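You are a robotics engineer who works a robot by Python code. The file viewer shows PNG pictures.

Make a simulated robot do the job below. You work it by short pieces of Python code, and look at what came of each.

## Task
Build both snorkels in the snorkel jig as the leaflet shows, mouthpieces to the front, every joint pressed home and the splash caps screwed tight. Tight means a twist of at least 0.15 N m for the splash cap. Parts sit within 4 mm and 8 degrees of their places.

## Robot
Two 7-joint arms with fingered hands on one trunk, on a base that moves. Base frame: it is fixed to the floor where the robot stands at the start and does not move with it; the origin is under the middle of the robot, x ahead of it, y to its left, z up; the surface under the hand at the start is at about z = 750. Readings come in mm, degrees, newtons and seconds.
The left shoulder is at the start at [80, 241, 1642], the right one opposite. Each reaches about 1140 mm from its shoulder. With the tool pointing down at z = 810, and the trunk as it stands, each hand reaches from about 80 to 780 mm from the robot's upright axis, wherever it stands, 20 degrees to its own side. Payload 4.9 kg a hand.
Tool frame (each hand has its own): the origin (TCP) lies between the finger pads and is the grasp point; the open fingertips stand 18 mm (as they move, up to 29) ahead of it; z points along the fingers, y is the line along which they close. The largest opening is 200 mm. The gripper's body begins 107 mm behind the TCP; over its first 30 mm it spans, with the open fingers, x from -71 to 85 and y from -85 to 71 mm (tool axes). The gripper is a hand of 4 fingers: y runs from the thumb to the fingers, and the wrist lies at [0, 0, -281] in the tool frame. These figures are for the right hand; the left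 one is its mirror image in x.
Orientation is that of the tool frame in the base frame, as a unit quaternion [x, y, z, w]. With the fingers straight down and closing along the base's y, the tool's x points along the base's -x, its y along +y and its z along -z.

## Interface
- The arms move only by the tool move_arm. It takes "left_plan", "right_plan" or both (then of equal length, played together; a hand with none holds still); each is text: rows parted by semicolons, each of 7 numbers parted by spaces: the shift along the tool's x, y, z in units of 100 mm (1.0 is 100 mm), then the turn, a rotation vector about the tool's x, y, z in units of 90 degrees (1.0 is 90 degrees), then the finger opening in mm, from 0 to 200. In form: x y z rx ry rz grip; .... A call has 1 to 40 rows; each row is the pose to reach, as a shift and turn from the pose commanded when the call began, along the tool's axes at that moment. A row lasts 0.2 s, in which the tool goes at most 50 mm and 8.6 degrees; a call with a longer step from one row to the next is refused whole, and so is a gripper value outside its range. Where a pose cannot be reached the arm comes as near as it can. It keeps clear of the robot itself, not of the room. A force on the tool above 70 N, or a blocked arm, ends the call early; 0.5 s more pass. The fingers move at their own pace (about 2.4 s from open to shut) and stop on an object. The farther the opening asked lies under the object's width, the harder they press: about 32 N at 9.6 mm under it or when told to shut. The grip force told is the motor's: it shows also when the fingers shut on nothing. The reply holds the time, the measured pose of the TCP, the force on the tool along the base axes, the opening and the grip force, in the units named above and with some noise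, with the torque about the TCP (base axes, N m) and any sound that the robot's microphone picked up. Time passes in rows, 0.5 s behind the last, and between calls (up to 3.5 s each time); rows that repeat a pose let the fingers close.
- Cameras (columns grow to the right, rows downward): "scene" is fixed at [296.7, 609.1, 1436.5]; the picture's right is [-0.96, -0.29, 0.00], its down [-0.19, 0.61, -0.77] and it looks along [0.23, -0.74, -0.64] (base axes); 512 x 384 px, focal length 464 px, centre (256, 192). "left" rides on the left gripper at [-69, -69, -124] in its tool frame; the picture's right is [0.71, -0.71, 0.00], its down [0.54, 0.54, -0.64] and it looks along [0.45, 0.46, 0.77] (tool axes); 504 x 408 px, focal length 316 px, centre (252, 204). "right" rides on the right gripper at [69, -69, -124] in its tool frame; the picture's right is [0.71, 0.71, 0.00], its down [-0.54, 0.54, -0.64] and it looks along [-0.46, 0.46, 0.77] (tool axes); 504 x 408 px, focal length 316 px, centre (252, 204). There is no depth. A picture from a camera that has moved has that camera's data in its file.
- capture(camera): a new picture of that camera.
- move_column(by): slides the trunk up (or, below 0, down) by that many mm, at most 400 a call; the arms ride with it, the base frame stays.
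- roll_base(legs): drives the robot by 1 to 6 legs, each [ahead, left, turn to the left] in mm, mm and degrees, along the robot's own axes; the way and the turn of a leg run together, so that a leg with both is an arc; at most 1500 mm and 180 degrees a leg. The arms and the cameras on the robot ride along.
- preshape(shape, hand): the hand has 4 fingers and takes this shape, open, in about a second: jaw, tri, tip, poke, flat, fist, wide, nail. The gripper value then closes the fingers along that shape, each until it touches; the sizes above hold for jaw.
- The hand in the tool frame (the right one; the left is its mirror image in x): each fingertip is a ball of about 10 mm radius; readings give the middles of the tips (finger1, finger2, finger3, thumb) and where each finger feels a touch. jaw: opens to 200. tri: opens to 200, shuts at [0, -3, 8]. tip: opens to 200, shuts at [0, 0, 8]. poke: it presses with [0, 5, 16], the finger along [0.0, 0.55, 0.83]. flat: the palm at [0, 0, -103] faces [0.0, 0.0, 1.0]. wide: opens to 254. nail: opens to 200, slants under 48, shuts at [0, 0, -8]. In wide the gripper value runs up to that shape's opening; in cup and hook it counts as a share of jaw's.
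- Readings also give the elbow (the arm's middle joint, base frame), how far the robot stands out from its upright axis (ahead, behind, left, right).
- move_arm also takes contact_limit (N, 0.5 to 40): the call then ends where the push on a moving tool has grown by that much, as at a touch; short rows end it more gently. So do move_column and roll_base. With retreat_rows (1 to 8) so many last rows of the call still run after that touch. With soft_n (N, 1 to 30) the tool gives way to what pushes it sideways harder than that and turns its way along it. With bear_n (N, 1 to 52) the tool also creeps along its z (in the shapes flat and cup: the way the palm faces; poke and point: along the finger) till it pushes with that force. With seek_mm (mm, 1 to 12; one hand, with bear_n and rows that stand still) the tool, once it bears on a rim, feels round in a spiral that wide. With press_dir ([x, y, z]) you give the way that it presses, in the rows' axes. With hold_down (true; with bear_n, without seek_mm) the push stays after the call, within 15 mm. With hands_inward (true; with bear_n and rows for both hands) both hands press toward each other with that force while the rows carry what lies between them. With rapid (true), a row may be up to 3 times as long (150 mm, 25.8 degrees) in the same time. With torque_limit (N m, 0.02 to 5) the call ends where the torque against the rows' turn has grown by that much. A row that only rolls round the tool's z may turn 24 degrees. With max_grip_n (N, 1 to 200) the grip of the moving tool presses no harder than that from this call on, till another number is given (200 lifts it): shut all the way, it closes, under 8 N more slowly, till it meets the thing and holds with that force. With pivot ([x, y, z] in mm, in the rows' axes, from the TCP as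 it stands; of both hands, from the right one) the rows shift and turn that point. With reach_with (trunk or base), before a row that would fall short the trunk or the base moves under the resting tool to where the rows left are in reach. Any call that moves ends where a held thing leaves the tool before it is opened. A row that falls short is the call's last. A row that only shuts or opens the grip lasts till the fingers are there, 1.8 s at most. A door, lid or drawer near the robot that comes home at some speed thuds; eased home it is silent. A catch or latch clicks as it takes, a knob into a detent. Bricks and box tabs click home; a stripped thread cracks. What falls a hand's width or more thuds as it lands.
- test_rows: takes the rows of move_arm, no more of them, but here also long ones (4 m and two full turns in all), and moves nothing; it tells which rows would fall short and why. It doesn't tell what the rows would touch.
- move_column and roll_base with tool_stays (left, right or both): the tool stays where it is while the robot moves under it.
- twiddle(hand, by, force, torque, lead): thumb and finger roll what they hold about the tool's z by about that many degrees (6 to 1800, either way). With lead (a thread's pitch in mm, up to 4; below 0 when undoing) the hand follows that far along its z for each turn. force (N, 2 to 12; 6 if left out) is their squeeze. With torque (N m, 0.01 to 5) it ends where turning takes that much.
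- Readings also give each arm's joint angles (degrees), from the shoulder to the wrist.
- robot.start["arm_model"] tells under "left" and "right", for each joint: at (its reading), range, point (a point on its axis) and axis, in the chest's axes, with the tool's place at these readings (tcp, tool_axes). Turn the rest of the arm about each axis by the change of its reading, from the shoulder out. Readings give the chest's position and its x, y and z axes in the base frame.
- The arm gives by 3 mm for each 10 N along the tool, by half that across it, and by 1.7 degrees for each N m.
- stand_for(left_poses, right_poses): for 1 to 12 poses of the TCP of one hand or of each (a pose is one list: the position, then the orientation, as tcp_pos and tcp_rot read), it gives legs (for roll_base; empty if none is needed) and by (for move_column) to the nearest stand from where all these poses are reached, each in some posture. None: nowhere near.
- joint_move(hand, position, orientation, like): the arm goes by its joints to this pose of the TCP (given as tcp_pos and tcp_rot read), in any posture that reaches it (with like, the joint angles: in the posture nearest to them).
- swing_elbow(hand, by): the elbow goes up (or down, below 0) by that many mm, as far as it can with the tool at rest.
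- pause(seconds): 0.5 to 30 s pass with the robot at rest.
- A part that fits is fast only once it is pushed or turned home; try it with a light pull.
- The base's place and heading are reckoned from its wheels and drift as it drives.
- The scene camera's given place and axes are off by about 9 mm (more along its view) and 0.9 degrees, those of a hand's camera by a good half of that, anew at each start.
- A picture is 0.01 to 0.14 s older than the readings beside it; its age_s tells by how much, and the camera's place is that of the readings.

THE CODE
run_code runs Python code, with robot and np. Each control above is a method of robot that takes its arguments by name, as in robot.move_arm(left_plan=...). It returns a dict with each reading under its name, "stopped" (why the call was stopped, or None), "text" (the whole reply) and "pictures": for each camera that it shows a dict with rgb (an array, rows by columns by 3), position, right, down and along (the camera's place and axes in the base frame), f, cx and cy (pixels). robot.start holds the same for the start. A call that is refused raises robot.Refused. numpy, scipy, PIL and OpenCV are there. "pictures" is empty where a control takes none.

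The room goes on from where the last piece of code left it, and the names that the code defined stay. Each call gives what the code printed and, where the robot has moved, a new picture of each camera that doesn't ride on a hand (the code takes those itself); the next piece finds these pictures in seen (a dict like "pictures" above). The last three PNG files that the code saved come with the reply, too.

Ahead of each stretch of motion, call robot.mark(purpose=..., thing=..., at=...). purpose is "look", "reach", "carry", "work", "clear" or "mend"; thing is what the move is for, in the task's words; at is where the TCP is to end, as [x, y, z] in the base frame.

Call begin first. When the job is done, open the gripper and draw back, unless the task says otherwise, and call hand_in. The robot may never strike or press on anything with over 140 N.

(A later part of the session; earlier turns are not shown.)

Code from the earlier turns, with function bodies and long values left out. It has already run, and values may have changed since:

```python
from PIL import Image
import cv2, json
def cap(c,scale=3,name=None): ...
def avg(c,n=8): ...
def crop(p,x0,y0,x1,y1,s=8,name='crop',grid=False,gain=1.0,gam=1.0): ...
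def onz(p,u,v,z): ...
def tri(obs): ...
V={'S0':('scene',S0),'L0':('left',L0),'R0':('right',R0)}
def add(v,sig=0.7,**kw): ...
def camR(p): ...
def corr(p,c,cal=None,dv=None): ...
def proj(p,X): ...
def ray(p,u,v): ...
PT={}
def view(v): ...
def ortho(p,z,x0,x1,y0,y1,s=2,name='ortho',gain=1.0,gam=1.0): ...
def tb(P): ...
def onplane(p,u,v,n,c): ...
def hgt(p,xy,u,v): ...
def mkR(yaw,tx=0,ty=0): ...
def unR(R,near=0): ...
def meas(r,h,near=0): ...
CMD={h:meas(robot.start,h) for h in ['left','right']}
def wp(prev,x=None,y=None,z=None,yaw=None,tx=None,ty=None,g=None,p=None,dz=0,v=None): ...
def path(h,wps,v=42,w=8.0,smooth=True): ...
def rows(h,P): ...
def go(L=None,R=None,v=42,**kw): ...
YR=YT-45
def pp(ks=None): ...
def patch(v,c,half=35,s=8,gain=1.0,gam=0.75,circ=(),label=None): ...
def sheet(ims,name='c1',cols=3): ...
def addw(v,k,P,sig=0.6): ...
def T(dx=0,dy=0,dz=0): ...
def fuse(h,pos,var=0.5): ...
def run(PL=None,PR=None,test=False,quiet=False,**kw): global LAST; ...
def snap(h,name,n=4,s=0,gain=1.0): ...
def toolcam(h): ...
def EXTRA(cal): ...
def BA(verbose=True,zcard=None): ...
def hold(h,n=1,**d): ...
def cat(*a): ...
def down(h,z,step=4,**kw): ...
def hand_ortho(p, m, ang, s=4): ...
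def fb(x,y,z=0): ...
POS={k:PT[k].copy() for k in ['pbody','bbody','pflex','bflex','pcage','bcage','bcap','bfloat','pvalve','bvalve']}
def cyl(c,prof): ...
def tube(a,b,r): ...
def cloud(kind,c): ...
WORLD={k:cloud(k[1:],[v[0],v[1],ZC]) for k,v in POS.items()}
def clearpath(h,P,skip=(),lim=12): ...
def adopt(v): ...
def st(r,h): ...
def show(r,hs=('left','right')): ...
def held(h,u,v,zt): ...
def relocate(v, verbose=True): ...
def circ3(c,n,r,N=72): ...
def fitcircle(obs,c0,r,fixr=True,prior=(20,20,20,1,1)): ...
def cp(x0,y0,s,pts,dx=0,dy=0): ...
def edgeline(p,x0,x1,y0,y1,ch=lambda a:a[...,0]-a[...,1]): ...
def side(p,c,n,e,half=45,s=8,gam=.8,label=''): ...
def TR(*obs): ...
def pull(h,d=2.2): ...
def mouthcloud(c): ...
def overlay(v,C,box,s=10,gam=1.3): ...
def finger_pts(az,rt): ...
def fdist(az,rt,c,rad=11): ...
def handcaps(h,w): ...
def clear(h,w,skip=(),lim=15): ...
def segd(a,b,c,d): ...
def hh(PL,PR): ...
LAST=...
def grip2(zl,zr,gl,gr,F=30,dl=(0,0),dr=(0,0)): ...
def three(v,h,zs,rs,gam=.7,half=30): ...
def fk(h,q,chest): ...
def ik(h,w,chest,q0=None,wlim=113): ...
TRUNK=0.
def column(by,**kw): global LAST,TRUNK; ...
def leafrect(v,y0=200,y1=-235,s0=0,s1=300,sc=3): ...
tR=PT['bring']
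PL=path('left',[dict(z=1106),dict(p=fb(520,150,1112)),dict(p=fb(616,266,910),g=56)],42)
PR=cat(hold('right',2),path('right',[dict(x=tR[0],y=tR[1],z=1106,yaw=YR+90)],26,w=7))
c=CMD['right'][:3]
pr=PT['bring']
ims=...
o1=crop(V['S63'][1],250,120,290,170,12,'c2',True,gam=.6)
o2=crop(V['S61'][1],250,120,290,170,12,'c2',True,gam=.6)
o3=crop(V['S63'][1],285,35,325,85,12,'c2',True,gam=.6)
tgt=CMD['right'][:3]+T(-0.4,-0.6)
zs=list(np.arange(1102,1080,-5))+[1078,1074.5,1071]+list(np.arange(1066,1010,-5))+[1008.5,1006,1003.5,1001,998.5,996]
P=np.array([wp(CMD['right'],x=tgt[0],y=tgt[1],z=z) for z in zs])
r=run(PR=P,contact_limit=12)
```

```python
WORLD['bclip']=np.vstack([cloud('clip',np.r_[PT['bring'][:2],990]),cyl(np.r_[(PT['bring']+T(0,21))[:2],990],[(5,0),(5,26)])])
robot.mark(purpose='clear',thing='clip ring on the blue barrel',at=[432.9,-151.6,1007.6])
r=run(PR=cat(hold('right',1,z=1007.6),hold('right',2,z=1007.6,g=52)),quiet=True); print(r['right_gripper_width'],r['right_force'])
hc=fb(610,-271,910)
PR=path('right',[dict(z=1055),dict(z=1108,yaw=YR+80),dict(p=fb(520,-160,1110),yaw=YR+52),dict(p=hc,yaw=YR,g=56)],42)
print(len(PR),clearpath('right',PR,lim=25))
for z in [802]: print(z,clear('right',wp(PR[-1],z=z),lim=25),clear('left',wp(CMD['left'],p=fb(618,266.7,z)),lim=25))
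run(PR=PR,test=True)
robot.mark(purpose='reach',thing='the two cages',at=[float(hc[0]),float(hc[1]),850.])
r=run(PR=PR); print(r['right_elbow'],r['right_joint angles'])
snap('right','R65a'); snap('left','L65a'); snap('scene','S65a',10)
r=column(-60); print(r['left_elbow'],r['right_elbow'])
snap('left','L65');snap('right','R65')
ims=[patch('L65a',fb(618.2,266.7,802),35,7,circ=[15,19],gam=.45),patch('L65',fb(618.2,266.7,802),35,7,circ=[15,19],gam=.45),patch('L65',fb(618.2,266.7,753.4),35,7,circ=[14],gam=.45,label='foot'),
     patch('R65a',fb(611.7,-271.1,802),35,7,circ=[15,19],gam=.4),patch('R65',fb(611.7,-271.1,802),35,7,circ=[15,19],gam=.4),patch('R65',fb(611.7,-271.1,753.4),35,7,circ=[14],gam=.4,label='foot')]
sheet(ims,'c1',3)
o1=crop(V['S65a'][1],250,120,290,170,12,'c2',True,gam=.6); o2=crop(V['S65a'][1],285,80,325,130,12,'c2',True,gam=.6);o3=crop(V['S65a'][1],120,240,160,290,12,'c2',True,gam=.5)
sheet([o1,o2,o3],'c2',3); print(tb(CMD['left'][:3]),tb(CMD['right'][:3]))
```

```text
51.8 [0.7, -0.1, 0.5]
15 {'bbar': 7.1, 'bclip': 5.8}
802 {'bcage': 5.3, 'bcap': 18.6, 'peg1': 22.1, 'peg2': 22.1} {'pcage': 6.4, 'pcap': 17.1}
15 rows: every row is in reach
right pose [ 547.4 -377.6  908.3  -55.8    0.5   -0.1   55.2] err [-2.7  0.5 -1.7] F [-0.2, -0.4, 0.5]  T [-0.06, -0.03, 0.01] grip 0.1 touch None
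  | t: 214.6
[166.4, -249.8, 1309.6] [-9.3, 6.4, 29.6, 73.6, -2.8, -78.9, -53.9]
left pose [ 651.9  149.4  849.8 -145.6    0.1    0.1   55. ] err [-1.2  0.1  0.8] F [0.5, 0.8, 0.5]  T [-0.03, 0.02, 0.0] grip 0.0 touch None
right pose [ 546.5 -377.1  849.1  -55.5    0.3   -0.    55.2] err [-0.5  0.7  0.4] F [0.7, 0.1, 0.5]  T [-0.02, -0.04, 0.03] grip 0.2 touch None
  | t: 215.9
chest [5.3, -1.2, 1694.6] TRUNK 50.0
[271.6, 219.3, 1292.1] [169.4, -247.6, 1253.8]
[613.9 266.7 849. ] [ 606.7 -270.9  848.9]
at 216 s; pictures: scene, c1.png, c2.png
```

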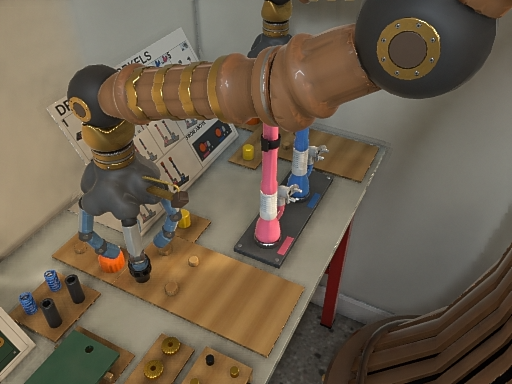

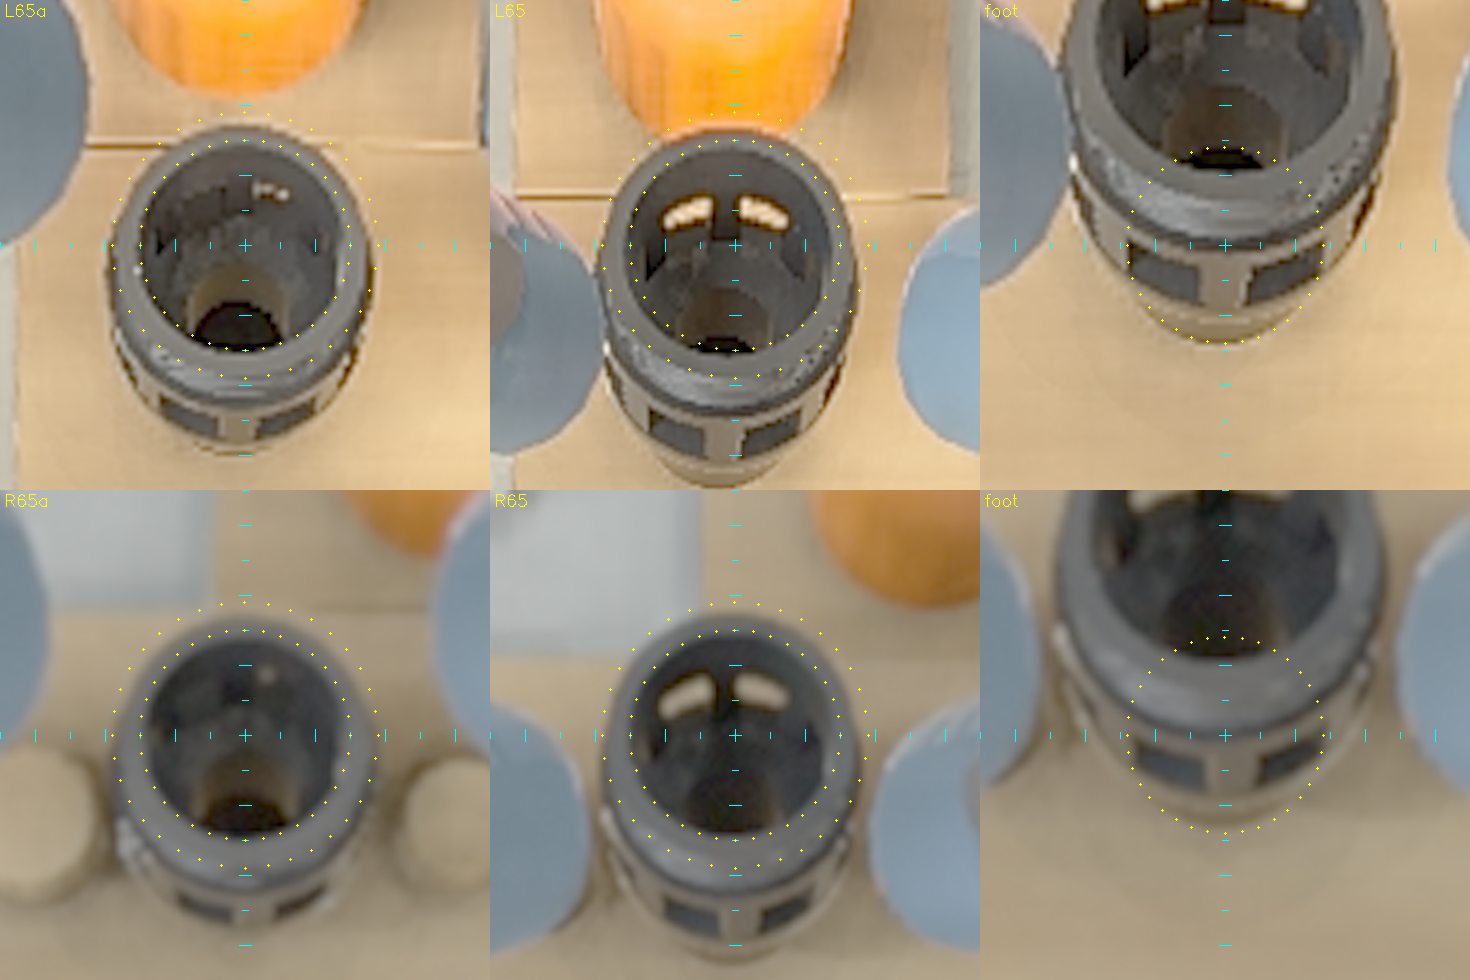

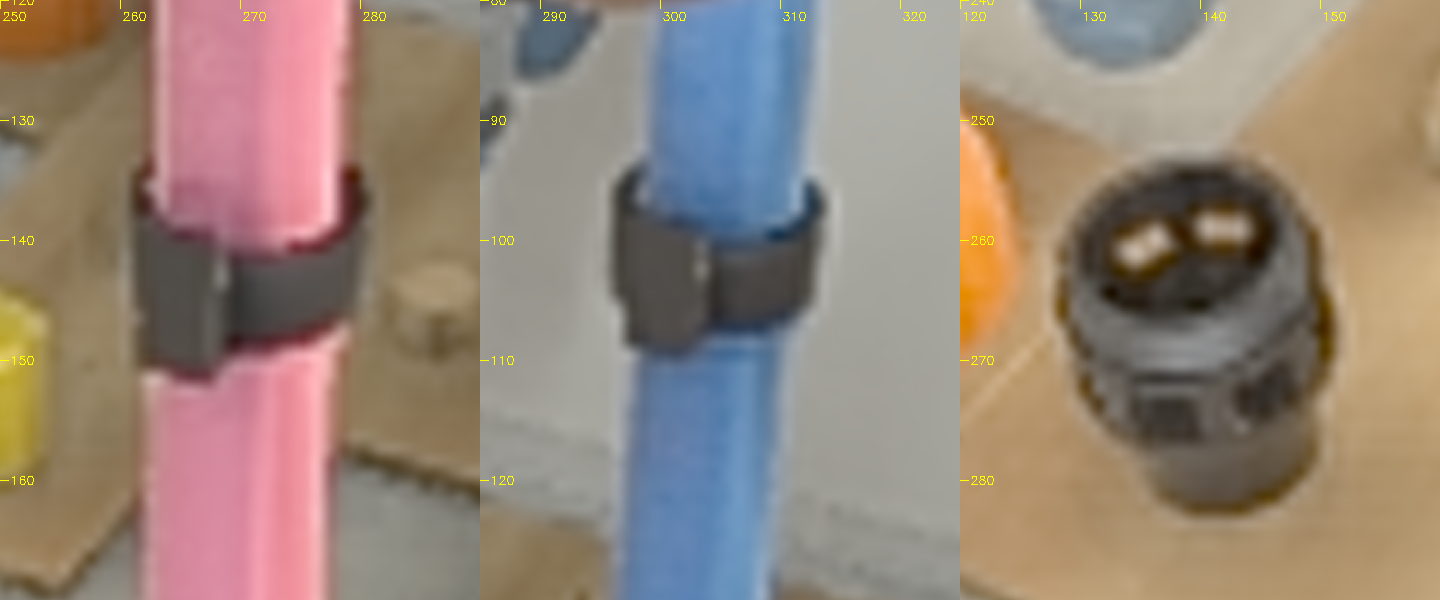

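```python
POS['pcage']=fb(618.0,267.5,800.5); POS['bcage']=fb(612.7,-270.5,800.5)
gl=POS['pcage']; gr=POS['bcage']
PL=path('left',[dict(x=gl[0],y=gl[1],z=828,g=54),dict(z=802.5,v=9)],14)
PR=path('right',[dict(x=gr[0],y=gr[1],z=828,g=54),dict(z=802.5,v=9)],14)
print(len(PL),len(PR),clearpath('left',PL),clearpath('right',PR))
run(PL,PR,test=True)
robot.mark(purpose='reach',thing='the two cages',at=[float(gl[0]),float(gl[1]),802.5])
r=run(PL,PR)
snap('left','L66');snap('right','R66')
sheet(three('L66','left',[800.5,753.4],[[14.3,16.8],[13.7]],.45,35)+three('R66','right',[800.5,753.4],[[14.3,16.8],[13.7]],.4,35),'c1',2)
print(CMD)
```

```text
7 7 {'pcage': 4.8} {'bcage': 4.4}
7 rows: every row is in reach
left pose [ 657.8  148.8  801.9 -145.6    0.1    0.1   54.5] err [ 1.3 -1.1 -0.6] F [0.6, 0.5, -0.1]  T [-0.02, -0.03, -0.03] grip 0.0 touch None
right pose [ 554.8 -376.7  803.5  -55.7    0.3   -0.2   54.8] err [2.  1.4 1. ] F [0.5, 0.4, 0.5]  T [-0.03, 0.02, -0.05] grip 0.1 touch None
  | t: 217.6
{'left': array([ 657.2,  149.2,  801.9, -145.6,    0. ,    0. ,   54. ]), 'right': array([ 554.1, -377.6,  802.6,  -55.5,    0. ,    0. ,   54. ])}
at 218 s; pictures: scene, c1.png
```

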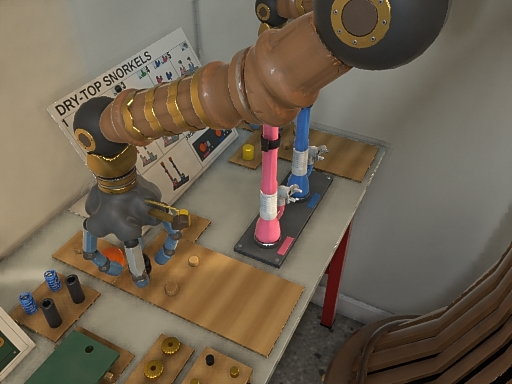

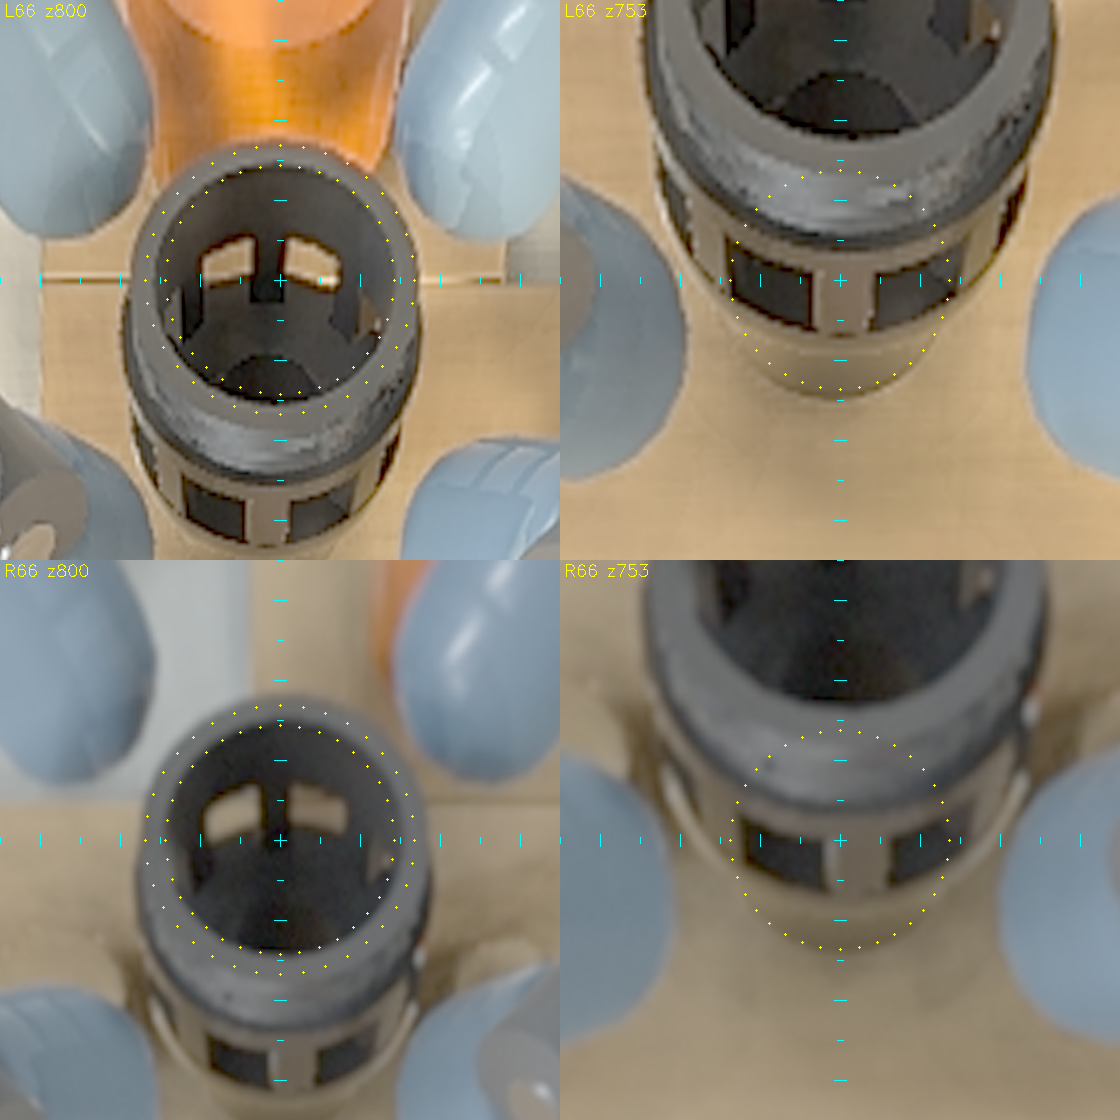

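```python
robot.mark(purpose='reach',thing='the two cages',at=[float(gl[0]),float(gl[1]),802.])
r=grip2(802,802,22,22,F=28,dl=(-0.7,0.6),dr=(0.2,-0.6))
st(r,'left');st(r,'right')
snap('left','L67');snap('right','R67')
ims=three('L67','left',[800.5,753.4],[[14.3,16.8],[13.7]],.45,30)+three('R67','right',[800.5,753.4],[[14.3,16.8],[13.7]],.4,30)
ok=r['left_grasp_force']>10 and r['right_grasp_force']>10
if ok:
    del WORLD['pcage'],WORLD['bcage']
    robot.mark(purpose='carry',thing='lift both cages',at=[float(gl[0]),float(gl[1]),877.])
    r=column(75)
    snap('left','L68');snap('right','R68'); zl=CMD['left'][2];zr=CMD['right'][2]
    ims=ims[:2]+three('L68','left',[zl-1.5],[[14.3,16.8]],.45,30)+ims[2:]+three('R68','right',[zr-1.5],[[14.3,16.8]],.4,30)
sheet(ims,'c1',3)
```

```text
left pose [ 656.9  148.9  801.8 -145.6    0.1    0.1   41.6] err [ 0.2 -1.  -0.2] F [-0.8, 0.2, -0.3] [-0.12, -0.01, 0.02] T [-0.01, 0.0, 0.0] grip 27.9 touch [[-18.5, 0.2, 6.2], [0.0, 18.1, 6.3], [18.9, -0.2, 5.9], [-0.1, -20.5, 6.0]]
right pose [ 553.7 -378.4  802.7  -55.7    0.3   -0.2   40.5] err [-0.5 -0.2  0.7] F [-0.4, -0.4, 0.4] [0.07, -0.27, -0.25] T [0.03, 0.01, -0.03] grip 27.9 touch [[19.3, 0.6, 6.4], [0.5, 19.3, 6.6], [-19.3, -1.1, 4.9], [0.3, -19.2, 5.9]]
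  | t: 219.4
   left tips [[-25.8, -0.3, 6.0], [0.2, 25.0, 5.0], [26.2, 0.3, 5.9], [0.6, -27.0, 5.6]] touch [[-18.5, 0.2, 6.2], [0.0, 18.1, 6.3], [18.9, -0.2, 5.9], [-0.1, -20.5, 6.0]]
   right tips [[26.7, -0.2, 5.7], [0.3, 26.5, 5.9], [-24.9, 0.3, 5.5], [-0.3, -26.4, 5.9]] touch [[19.3, 0.6, 6.4], [0.5, 19.3, 6.6], [-19.3, -1.1, 4.9], [0.3, -19.2, 5.9]]
left pose [ 656.5  149.1  878.3 -145.6    0.1    0.1   41.6] err [-0.1 -0.7  1.5] F [0.3, 0.6, -0.7]  T [-0.03, -0.02, -0.02] grip 28.0 touch [[-18.8, 0.5, 6.6], [-0.3, 18.7, 5.1], [19.0, -0.3, 5.5], [-0.4, -19.4, 6.5]]
right pose [ 556.2 -380.4  876.1  -55.7    0.3   -0.2   40.5] err [ 2.1 -1.9 -1.2] F [0.5, 0.3, 0.5]  T [-0.01, 0.01, -0.01] grip 28.0 touch [[20.5, 0.3, 5.8], [-0.5, 18.1, 6.3], [-18.5, -1.1, 5.9], [-0.2, -19.3, 5.6]]
  | t: 220.9
chest [7.4, -1.6, 1768.0] TRUNK 125.0
at 221 s; pictures: scene, c1.png
```

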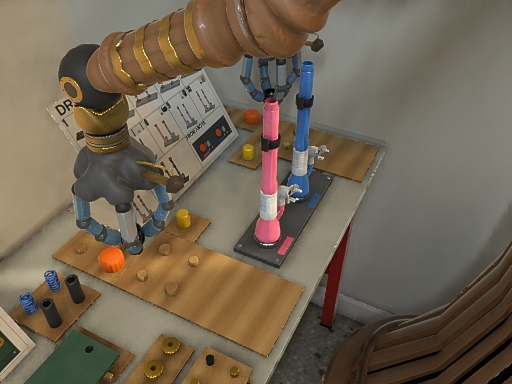

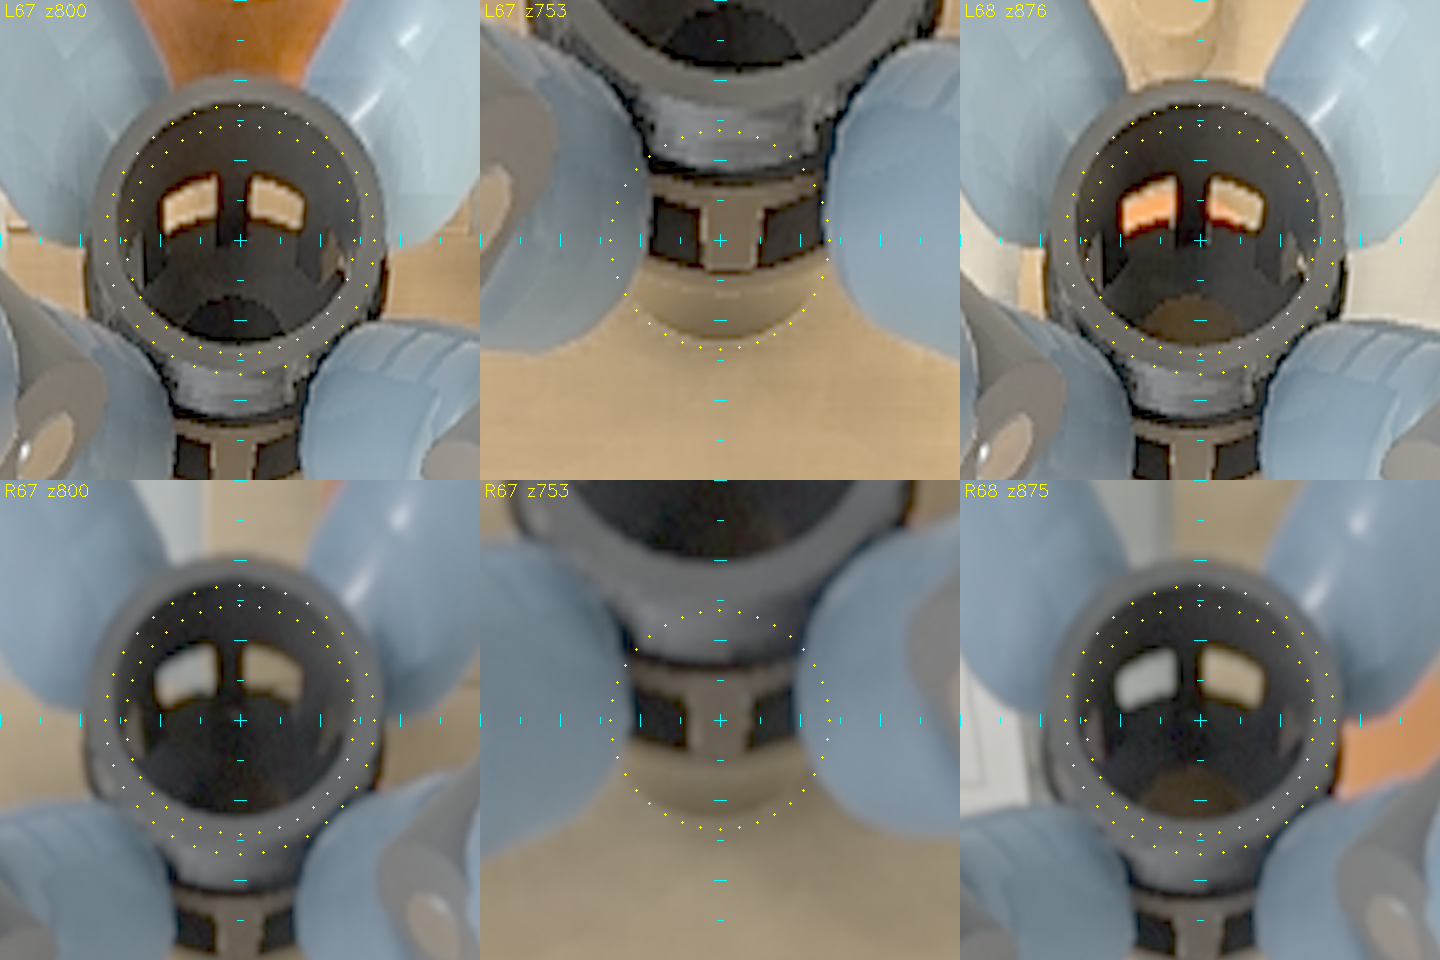

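```python
tL=PT['pring']+T(0,0.2)
PL=path('left',[dict(p=fb(590,235,980)),dict(p=fb(515,135,1125)),dict(x=tL[0],y=tL[1],z=1131,v=25)],42)
PR=path('right',[dict(p=fb(580,-258,990)),dict(p=fb(490,-215,1132))],30)
print(len(PL),len(PR),hh(PL,PR),clearpath('left',PL,lim=25),clearpath('right',PR,lim=25))
run(PL,PR,test=True)
robot.mark(purpose='carry',thing='cage to the top of the pink barrel',at=[float(tL[0]),float(tL[1]),1131.])
r=run(PL,PR); print(r['left_elbow'],r['right_elbow'],r['left_joint angles'],r['right_joint angles'])
snap('left','L69',s=2);snap('right','R69');snap('scene','S69',8)
c=CMD['left'][:3]; pr=PT['pring']; print(tb(c),tb(pr))
ims=[patch('L69',np.r_[pr[:2],1071],30,8,circ=[8.7,10.5],label='bar top'),
     patch('L69',np.r_[pr[:2],1057],30,8,circ=[10.5,12.3],label='shoulder'),
     patch('L69',np.r_[pr[:2],1005.3],30,8,circ=[13,16.5],gam=.5,label='clip'),
     patch('L69',np.r_[pr[:2],c[2]+1],30,8,circ=[14.8,17.5],gam=.5,label='cage top'),
     patch('L69',np.r_[pr[:2],c[2]-46],30,8,circ=[13.7],gam=.5,label='cage bottom')]
sheet(ims,'c1',3)
p=view('S69'); o=crop(V['S69'][1],245,60,300,125,12,'c2',True,gam=.7)
for z in [1071,1057,c[2]-46]:
    uv=proj(p,np.r_[pr[:2],z]); cv2.circle(o,(int((uv[0]-245)*12),int((uv[1]-60)*12)),3,(0,255,0),-1)
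Image.fromarray(o).save('c2.png')
```

```text
13 12 160.9 {} {}
13 rows: every row is in reach
left pose [ 460.3   -3.8 1132.  -145.6    0.1    0.1   41.5] err [0.8 0.2 1. ] F [0.1, -0.5, -0.1]  T [0.0, 0.01, 0.0] grip 28.2 touch [[-19.2, -0.3, 6.2], [0.2, 18.9, 6.5], [19.8, 1.0, 5.4], [-0.6, -19.2, 6.7]]
right pose [ 441.3 -300.8 1131.6  -55.5    0.2   -0.4   40.5] err [-1.1  0.3 -0.4] F [0.9, -0.4, -0.1]  T [-0.01, 0.01, -0.03] grip 27.9 touch [[20.1, 0.5, 6.0], [0.1, 18.7, 6.4], [-19.4, -1.3, 5.9], [-0.1, -18.3, 5.8]]
  | t: 223.9
[122.6, 217.1, 1322.8] [31.3, -269.6, 1320.5] [-15.1, 0.6, -18.0, 108.2, 0.2, -108.7, -22.4] [-16.2, -11.5, 22.0, 119.5, 4.8, -108.4, -38.2]
[ 453.3   79.7 1131.8] [452.5  79.9 772.2]
at 224 s; pictures: scene, L69.png, c1.png, c2.png
```

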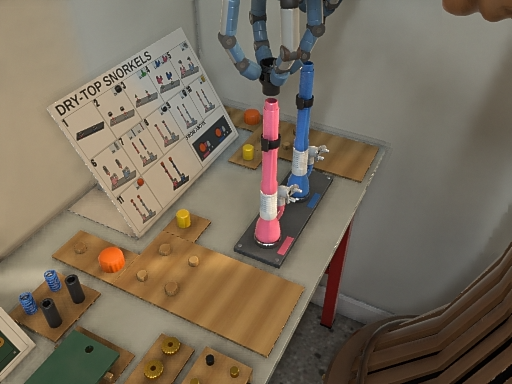

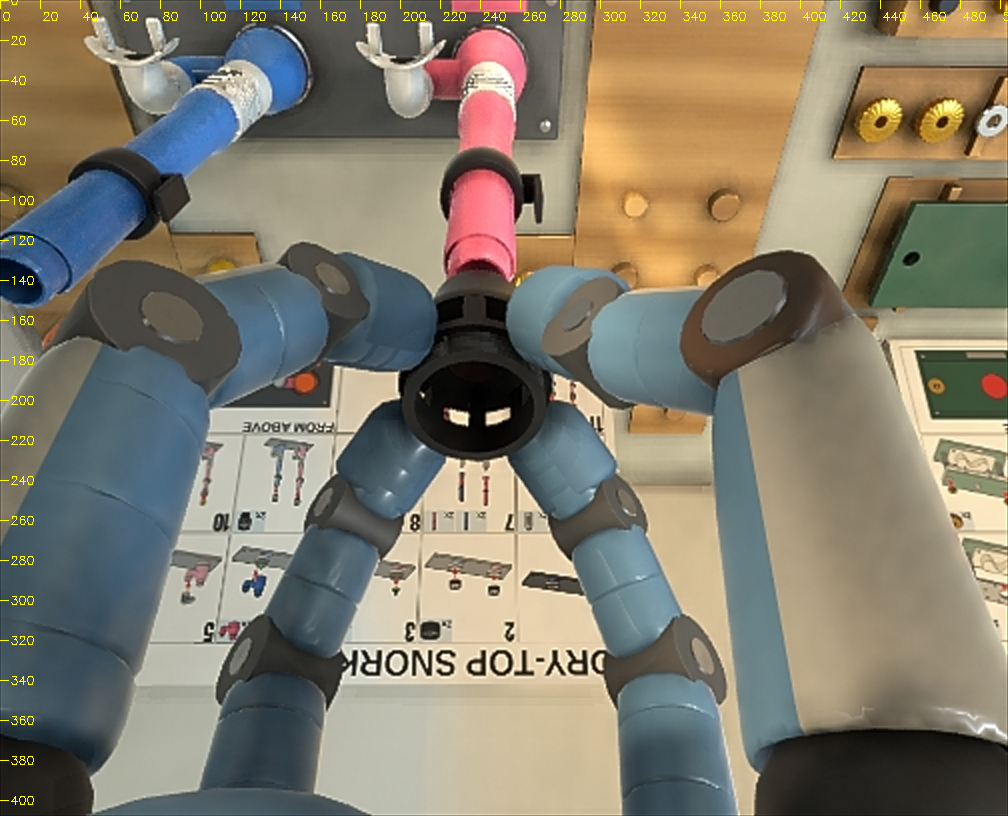

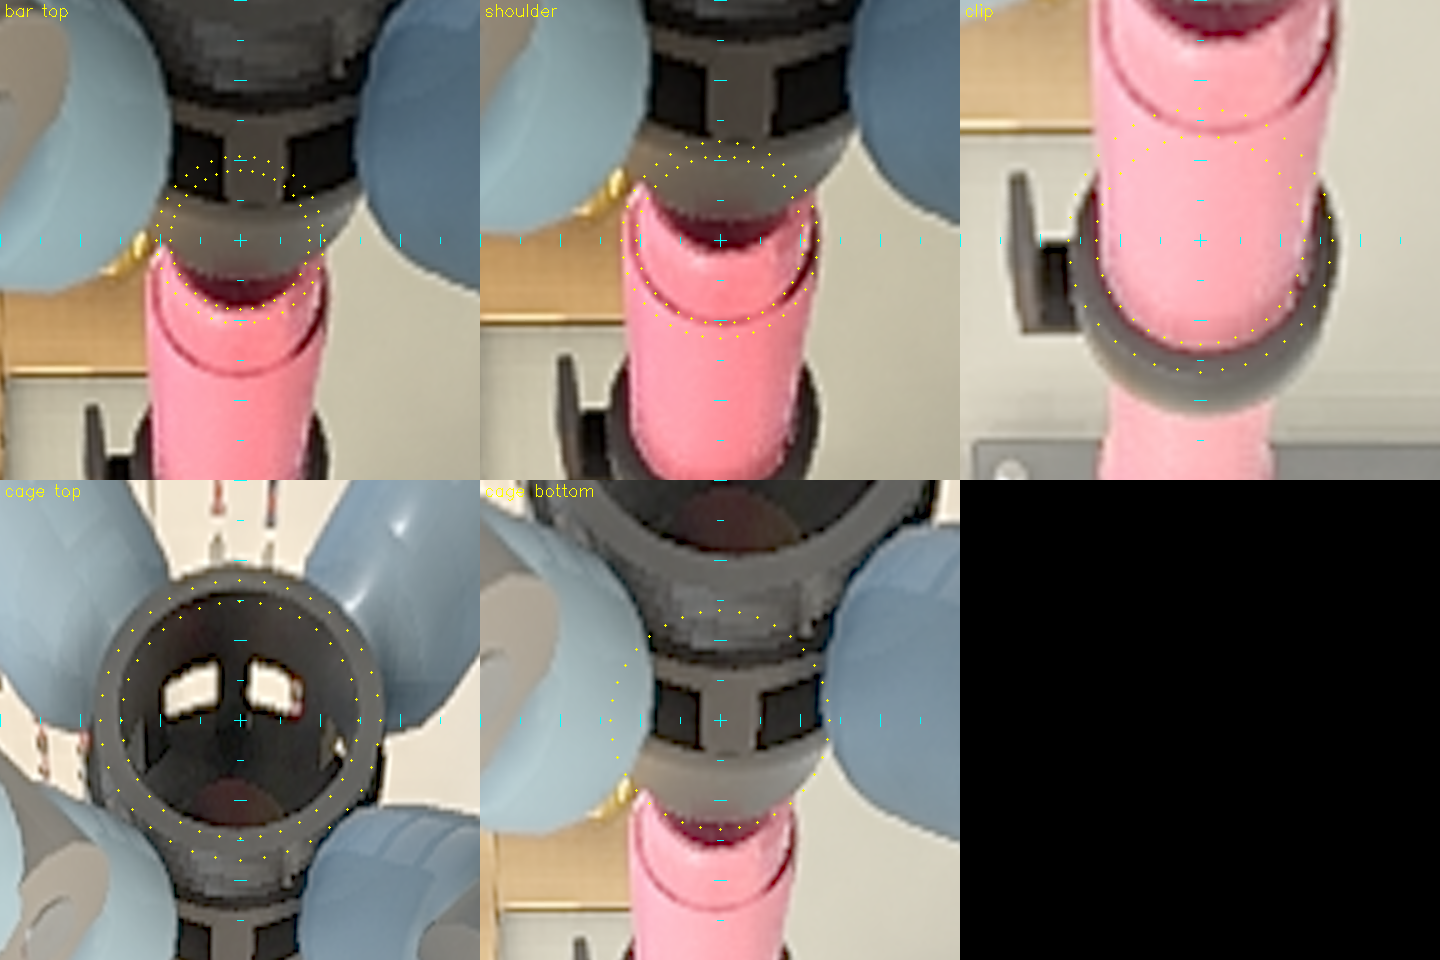

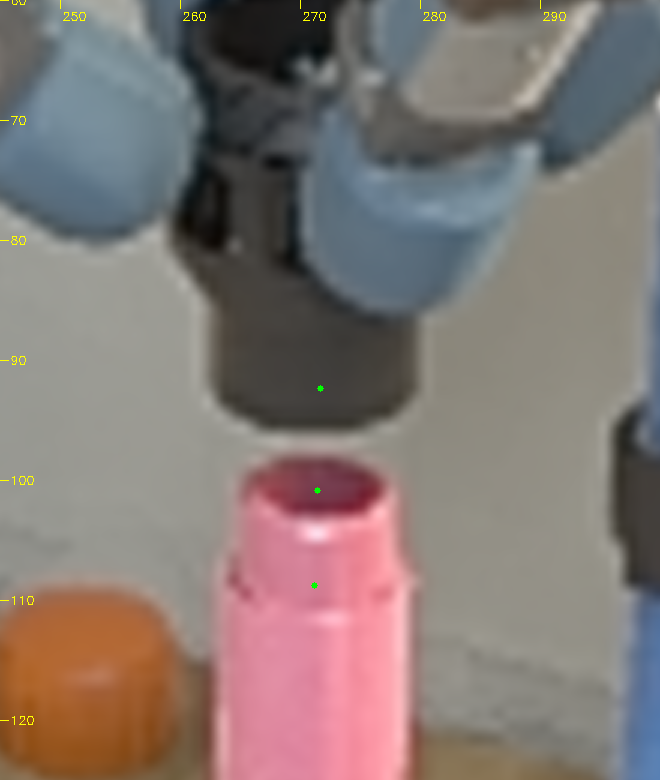

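```python
tgt=CMD['left'][:3]+T(-0.8,0)
robot.mark(purpose='work',thing='cage onto the pink barrel',at=[float(tgt[0]),float(tgt[1]),1103.])
zs=[1127,1122,1118,1114.5,1111,1107.5,1105,1102.5,1100,1097.5,1095,1092.5]
P=np.array([wp(CMD['left'],x=tgt[0],y=tgt[1],z=z) for z in zs])
r=run(PL=P,contact_limit=12); print(r['stopped'],CMD['left'])
snap('left','L70',s=2)
```

```text
left pose [ 459.3   -4.8 1104.8 -145.6    0.1    0.1   41.8] err [-0.1 -0.3 12.3] F [0.3, 0.6, 2.6]  T [0.0, -0.01, 0.0] grip 27.5 touch [[-19.4, 0.7, 5.9], [-0.4, 19.1, 5.8], [19.8, 0.6, 6.3], [0.4, -20.9, 5.3]]
  | t: 226.6 | heard: snap | stopped in row 11 (left hand): the force on the tool changed by as much as was asked; the commanded pose now lies on the row's line, as far along as the tool got
stopped in row 11 (left hand): the force on the tool changed by as much as was asked; the commanded pose now lies on the row's line, as far along as the tool got [ 459.3   -4.9 1104.  -145.6    0.     0.    22. ]
at 227 s; pictures: scene, L70.png
```

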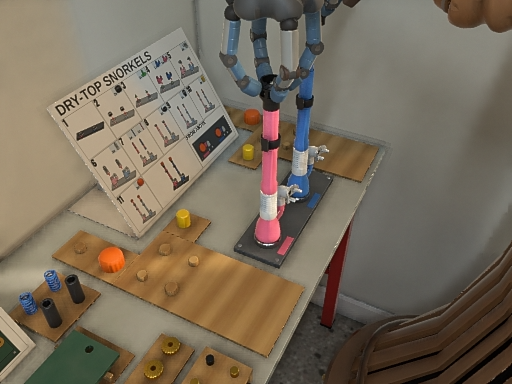

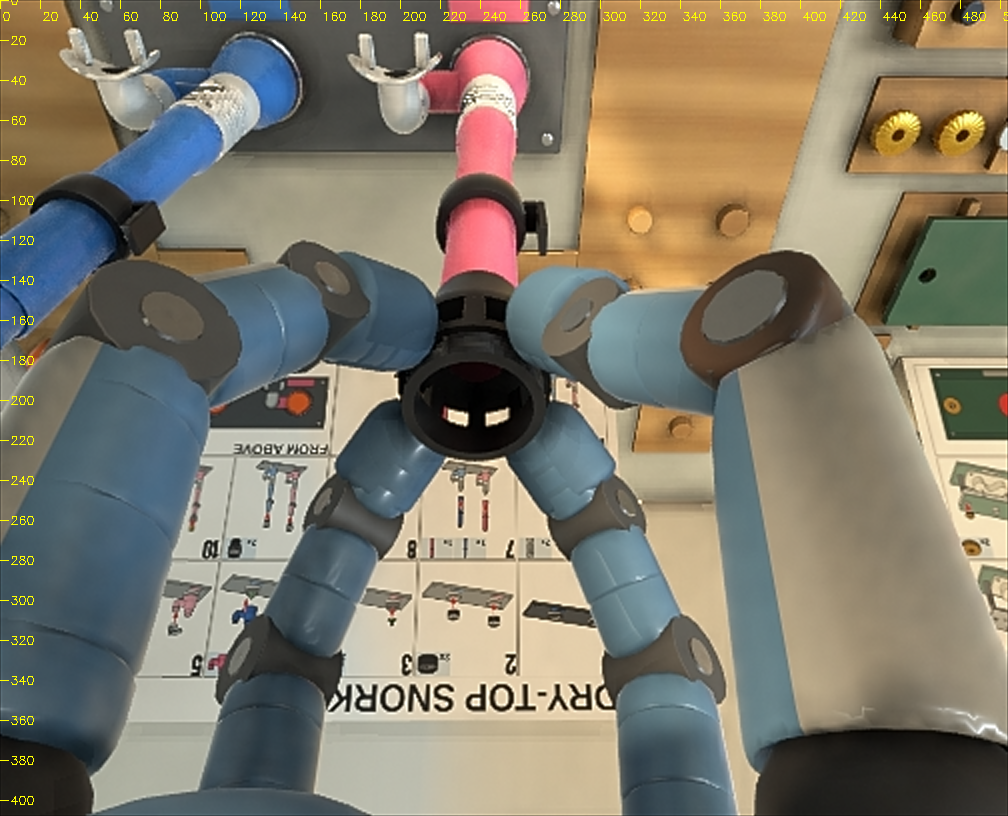

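```python
robot.mark(purpose='work',thing='light pull on the cage (pink)',at=[459.3,-4.9,1106.8])
r=pull('left',2.8); print(CMD['left'])
def armclear(h,w,dz):
    ch=np.array(LAST['chest position'])+[0,0,dz]
    q,e,err=ik(h,w,ch); pts,tcp,Rt=fk(h,q,ch); out={}
    for k in ['pring','bring']:
        a=np.r_[PT[k][:2],772]; b=np.r_[PT[k][:2],1125]
        out[k]=round(float(segd(pts[3],pts[5],a,b))-22)
    return out,np.round(pts[3]),round(err,1),round(q[3]),round(q[5])
for h,k,t in [('left','pfloat',25),('right','bfloat',25),('left','pcap',-20),('right','bcap',-20),('left','pfloat',10),('left','pcap',-35)]:
    print(k,t,armclear(h,wp(CMD[h],p=POS[k]),t-TRUNK))
print('earlier pclip',armclear('left',wp(CMD['left'],p=POS['pclip']+[0,0,5]),25-TRUNK))
```

```text
left pose [ 458.8   -4.9 1105.3 -145.6    0.     0.3   41.6] err [-0.5 -0.  -1.5] F [0.4, -0.2, -5.9] [0.24, 0.01, -5.32] T [0.03, 0.01, 0.01] grip 27.7 touch [[-19.0, 0.5, 6.2], [0.0, 19.4, 5.6], [19.5, 0.4, 6.1], [0.0, -20.1, 5.9]]
  | t: 227.2
[ 459.    -4.9 1106.9 -145.6    0.     0.    22. ]
pfloat 25 ({'pring': 94, 'bring': 221}, array([ 382.,  176., 1342.]), np.float64(0.0), 28, -51)
bfloat 25 ({'pring': 229, 'bring': 84}, array([ 198., -240., 1235.]), np.float64(0.0), 62, -72)
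pcap -20 ({'pring': 207, 'bring': 348}, array([ 418.,  232., 1327.]), np.float64(0.0), 23, -52)
bcap -20 ({'pring': 278, 'bring': 140}, array([ 287., -240., 1225.]), np.float64(0.0), 55, -72)
pfloat 10 ({'pring': 100, 'bring': 225}, array([ 388.,  203., 1328.]), np.float64(0.0), 36, -54)
pcap -35 ({'pring': 196, 'bring': 341}, array([ 382.,  240., 1275.]), np.float64(0.0), 32, -64)
earlier pclip ({'pring': 147, 'bring': 285}, array([ 383.,  239., 1337.]), np.float64(0.0), 34, -50)
at 227 s; pictures: scene
```

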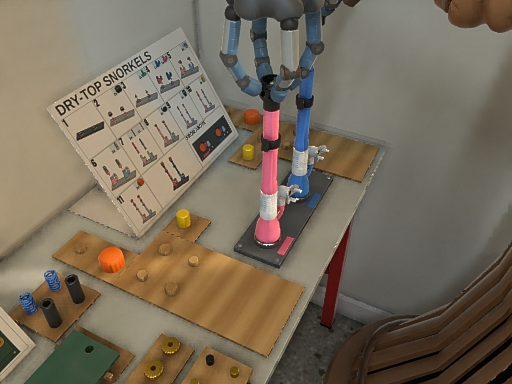

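```python
WORLD['pcage']=cloud('cage',np.r_[PT['pring'][:2],1057.])
robot.mark(purpose='clear',thing='cage on the pink barrel',at=[459.,-4.9,1104.9])
r=run(PL=cat(hold('left',1,z=1104.9),hold('left',2,z=1104.9,g=58)),quiet=True); print(r['left_gripper_width'],r['left_force'])
tR=PT['bring']+T(-0.3,0)
PL=path('left',[dict(z=1146),dict(p=fb(590,135,1135)),dict(p=fb(626,117,935),g=46)],42)
PR=cat(hold('right',3),path('right',[dict(x=tR[0],y=tR[1],z=1132)],22))
print(len(PL),len(PR),hh(PL,PR),clearpath('left',PL,lim=30),clearpath('right',PR))
run(PL,PR,test=True)
```

```text
58.3 [0.1, -0.1, 0.2]
12 12 135.0 {'pbar': 25.4, 'pcage': 6.8} {}
12 rows: every row is in reach
at 229 s; pictures: scene
```

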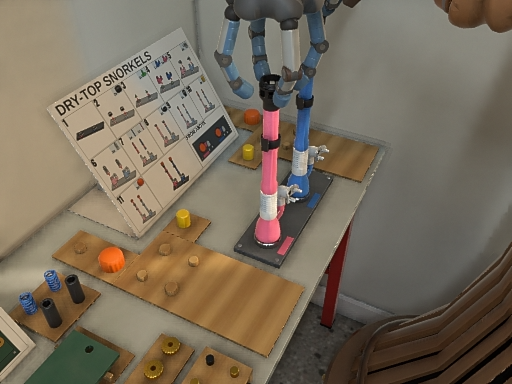

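```python
robot.mark(purpose='carry',thing='cage to the top of the blue barrel; left hand on to the float',at=[float(tR[0]),float(tR[1]),1132.])
r=run(PL,PR); print(r['left_elbow'],r['right_elbow'],r['right_joint angles'])
snap('left','L71');snap('right','R71',s=2);snap('scene','S71',8)
c=CMD['right'][:3]; pr=PT['bring']; print(tb(c),tb(pr))
ims=[patch('R71',np.r_[pr[:2],1071],30,8,circ=[8.7,10.5],gam=.6,label='bar top'),
     patch('R71',np.r_[pr[:2],1057],30,8,circ=[10.5,12.3],gam=.6,label='shoulder'),
     patch('R71',np.r_[pr[:2],1005.3],30,8,circ=[13,16.5],gam=.5,label='clip'),
     patch('R71',np.r_[pr[:2],c[2]+1.5],30,8,circ=[14.8,17.5],gam=.4,label='cage top'),
     patch('R71',np.r_[pr[:2],c[2]-45.5],30,8,circ=[13.7],gam=.4,label='cage bottom')]
sheet(ims,'c1',3)
p=view('S71'); o=crop(V['S71'][1],280,25,335,90,12,'c2',True,gam=.7)
for z in [1071,1057,c[2]-45.5]:
    uv=proj(p,np.r_[pr[:2],z]); cv2.circle(o,(int((uv[0]-280)*12),int((uv[1]-25)*12)),3,(0,255,0),-1)
Image.fromarray(o).save('c2.png')
```

```text
left pose [ 636.2    0.5  935.3 -145.6    0.1    0.1   45.6] err [-0.6  0.1  0.3] F [-0.3, -0.2, -0.1]  T [0.0, 0.0, -0.01] grip 0.1 touch None
right pose [ 432.1 -151.6 1133.1  -55.8    0.3   -0.2   40.7] err [ 1.  -0.4  1.1] F [0.4, 0.5, 0.7]  T [-0.02, 0.01, 0.0] grip 28.4 touch [[20.4, 0.4, 6.1], [0.2, 18.5, 5.6], [-19.3, 0.0, 6.2], [0.8, -18.5, 5.9]]
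  | t: 231.7
[289.5, 175.1, 1373.8] [40.8, -261.9, 1321.7] [-23.0, -11.2, 7.4, 120.1, 1.6, -108.6, -18.0]
[ 452.   -70.3 1133.7] [451.8 -69.7 772.2]
at 232 s; pictures: scene, R71.png, c1.png, c2.png
```

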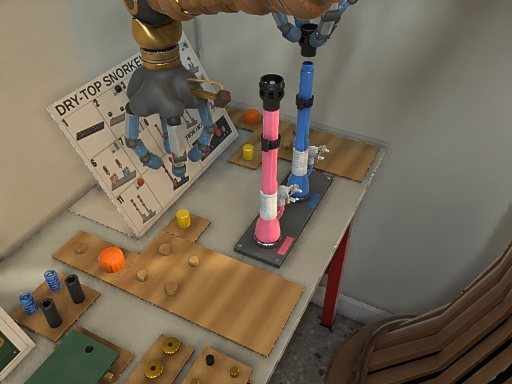

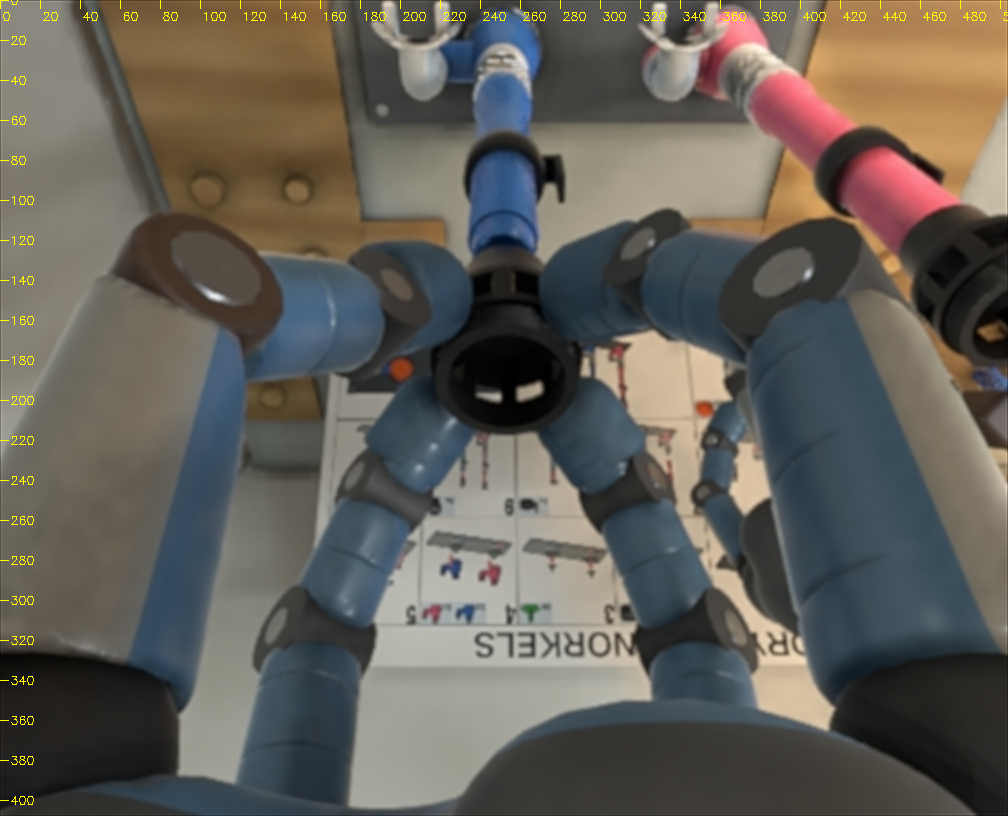

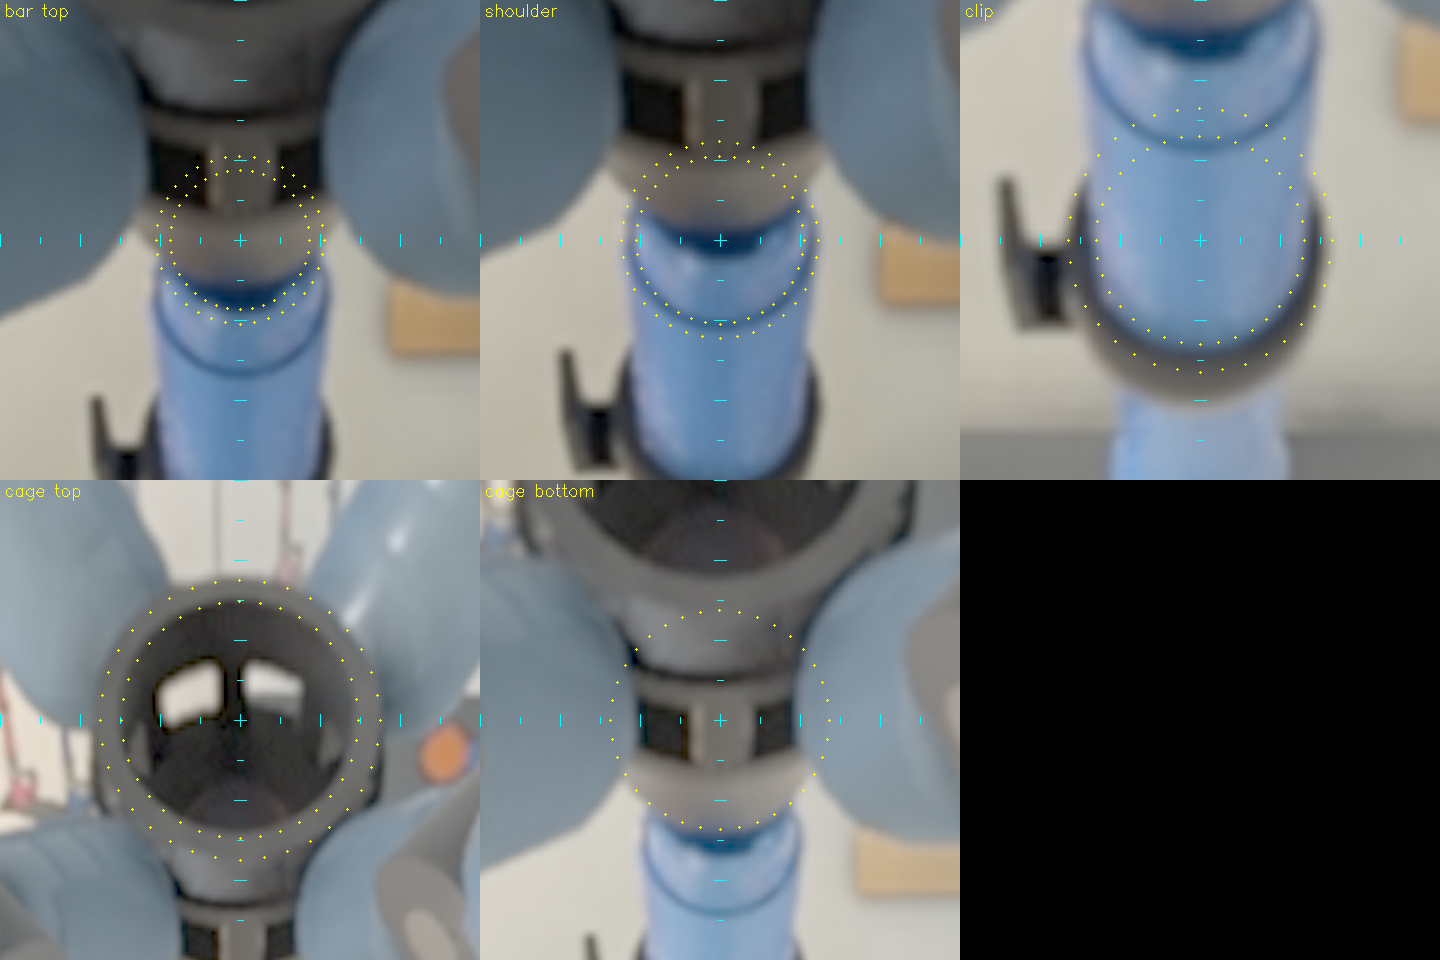

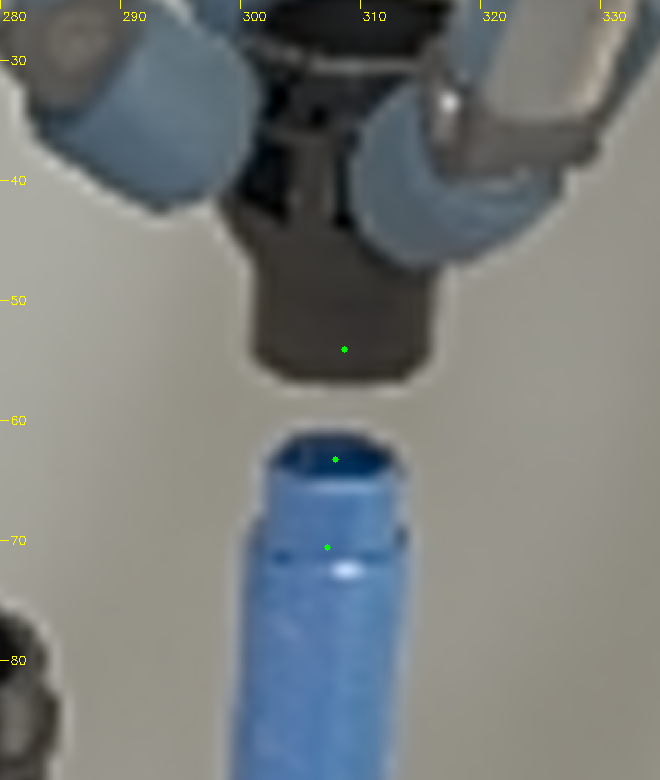

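```python
tgt=CMD['right'][:3]+T(-0.2,-0.1)
robot.mark(purpose='work',thing='cage onto the blue barrel',at=[float(tgt[0]),float(tgt[1]),1104.])
zs=[1128.5,1123.5,1119,1115,1111.5,1108,1105,1102.5,1100,1097.5,1095,1092.5]
P=np.array([wp(CMD['right'],x=tgt[0],y=tgt[1],z=z) for z in zs])
r=run(PR=P,contact_limit=12); print(r['stopped'],CMD['right'])
if 'snap' in r['text']:
    robot.mark(purpose='work',thing='light pull on the cage (blue)',at=[float(tgt[0]),float(tgt[1]),1106.5])
    ZB=r['right_tcp_pos'][2]; r=pull('right',ZB+2.1-CMD['right'][2]); print(CMD['right'])
snap('right','R72',s=2)
```

```text
right pose [ 432.7 -151.2 1105.7  -55.8    0.1   -0.2   41. ] err [ 1.4  0.7 13.2] F [-0.6, 0.1, 1.3]  T [-0.04, -0.07, 0.0] grip 28.0 touch [[20.3, 0.8, 5.5], [-0.1, 20.1, 5.9], [-19.1, 0.0, 6.4], [-0.4, -18.4, 5.3]]
  | t: 234.3 | heard: snap | stopped in row 11 (right hand): the force on the tool changed by as much as was asked; the commanded pose now lies on the row's line, as far along as the tool got
stopped in row 11 (right hand): the force on the tool changed by as much as was asked; the commanded pose now lies on the row's line, as far along as the tool got [ 432.7 -151.2 1105.6  -55.5    0.     0.    22. ]
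right pose [ 431.8 -151.5 1104.3  -55.8    0.1   -0.2   40.9] err [-0.9 -0.3 -3.5] F [-0.1, 0.2, -5.2] [-0.45, -0.54, -3.58] T [-0.03, -0.04, 0.02] grip 28.5 touch [[20.1, 0.6, 5.5], [0.2, 20.1, 6.6], [-19.1, -0.7, 6.5], [0.1, -18.3, 6.0]]
  | t: 235.1
[ 432.2 -151.4 1106.8  -55.5    0.     0.    22. ]
at 235 s; pictures: scene, R72.png
```

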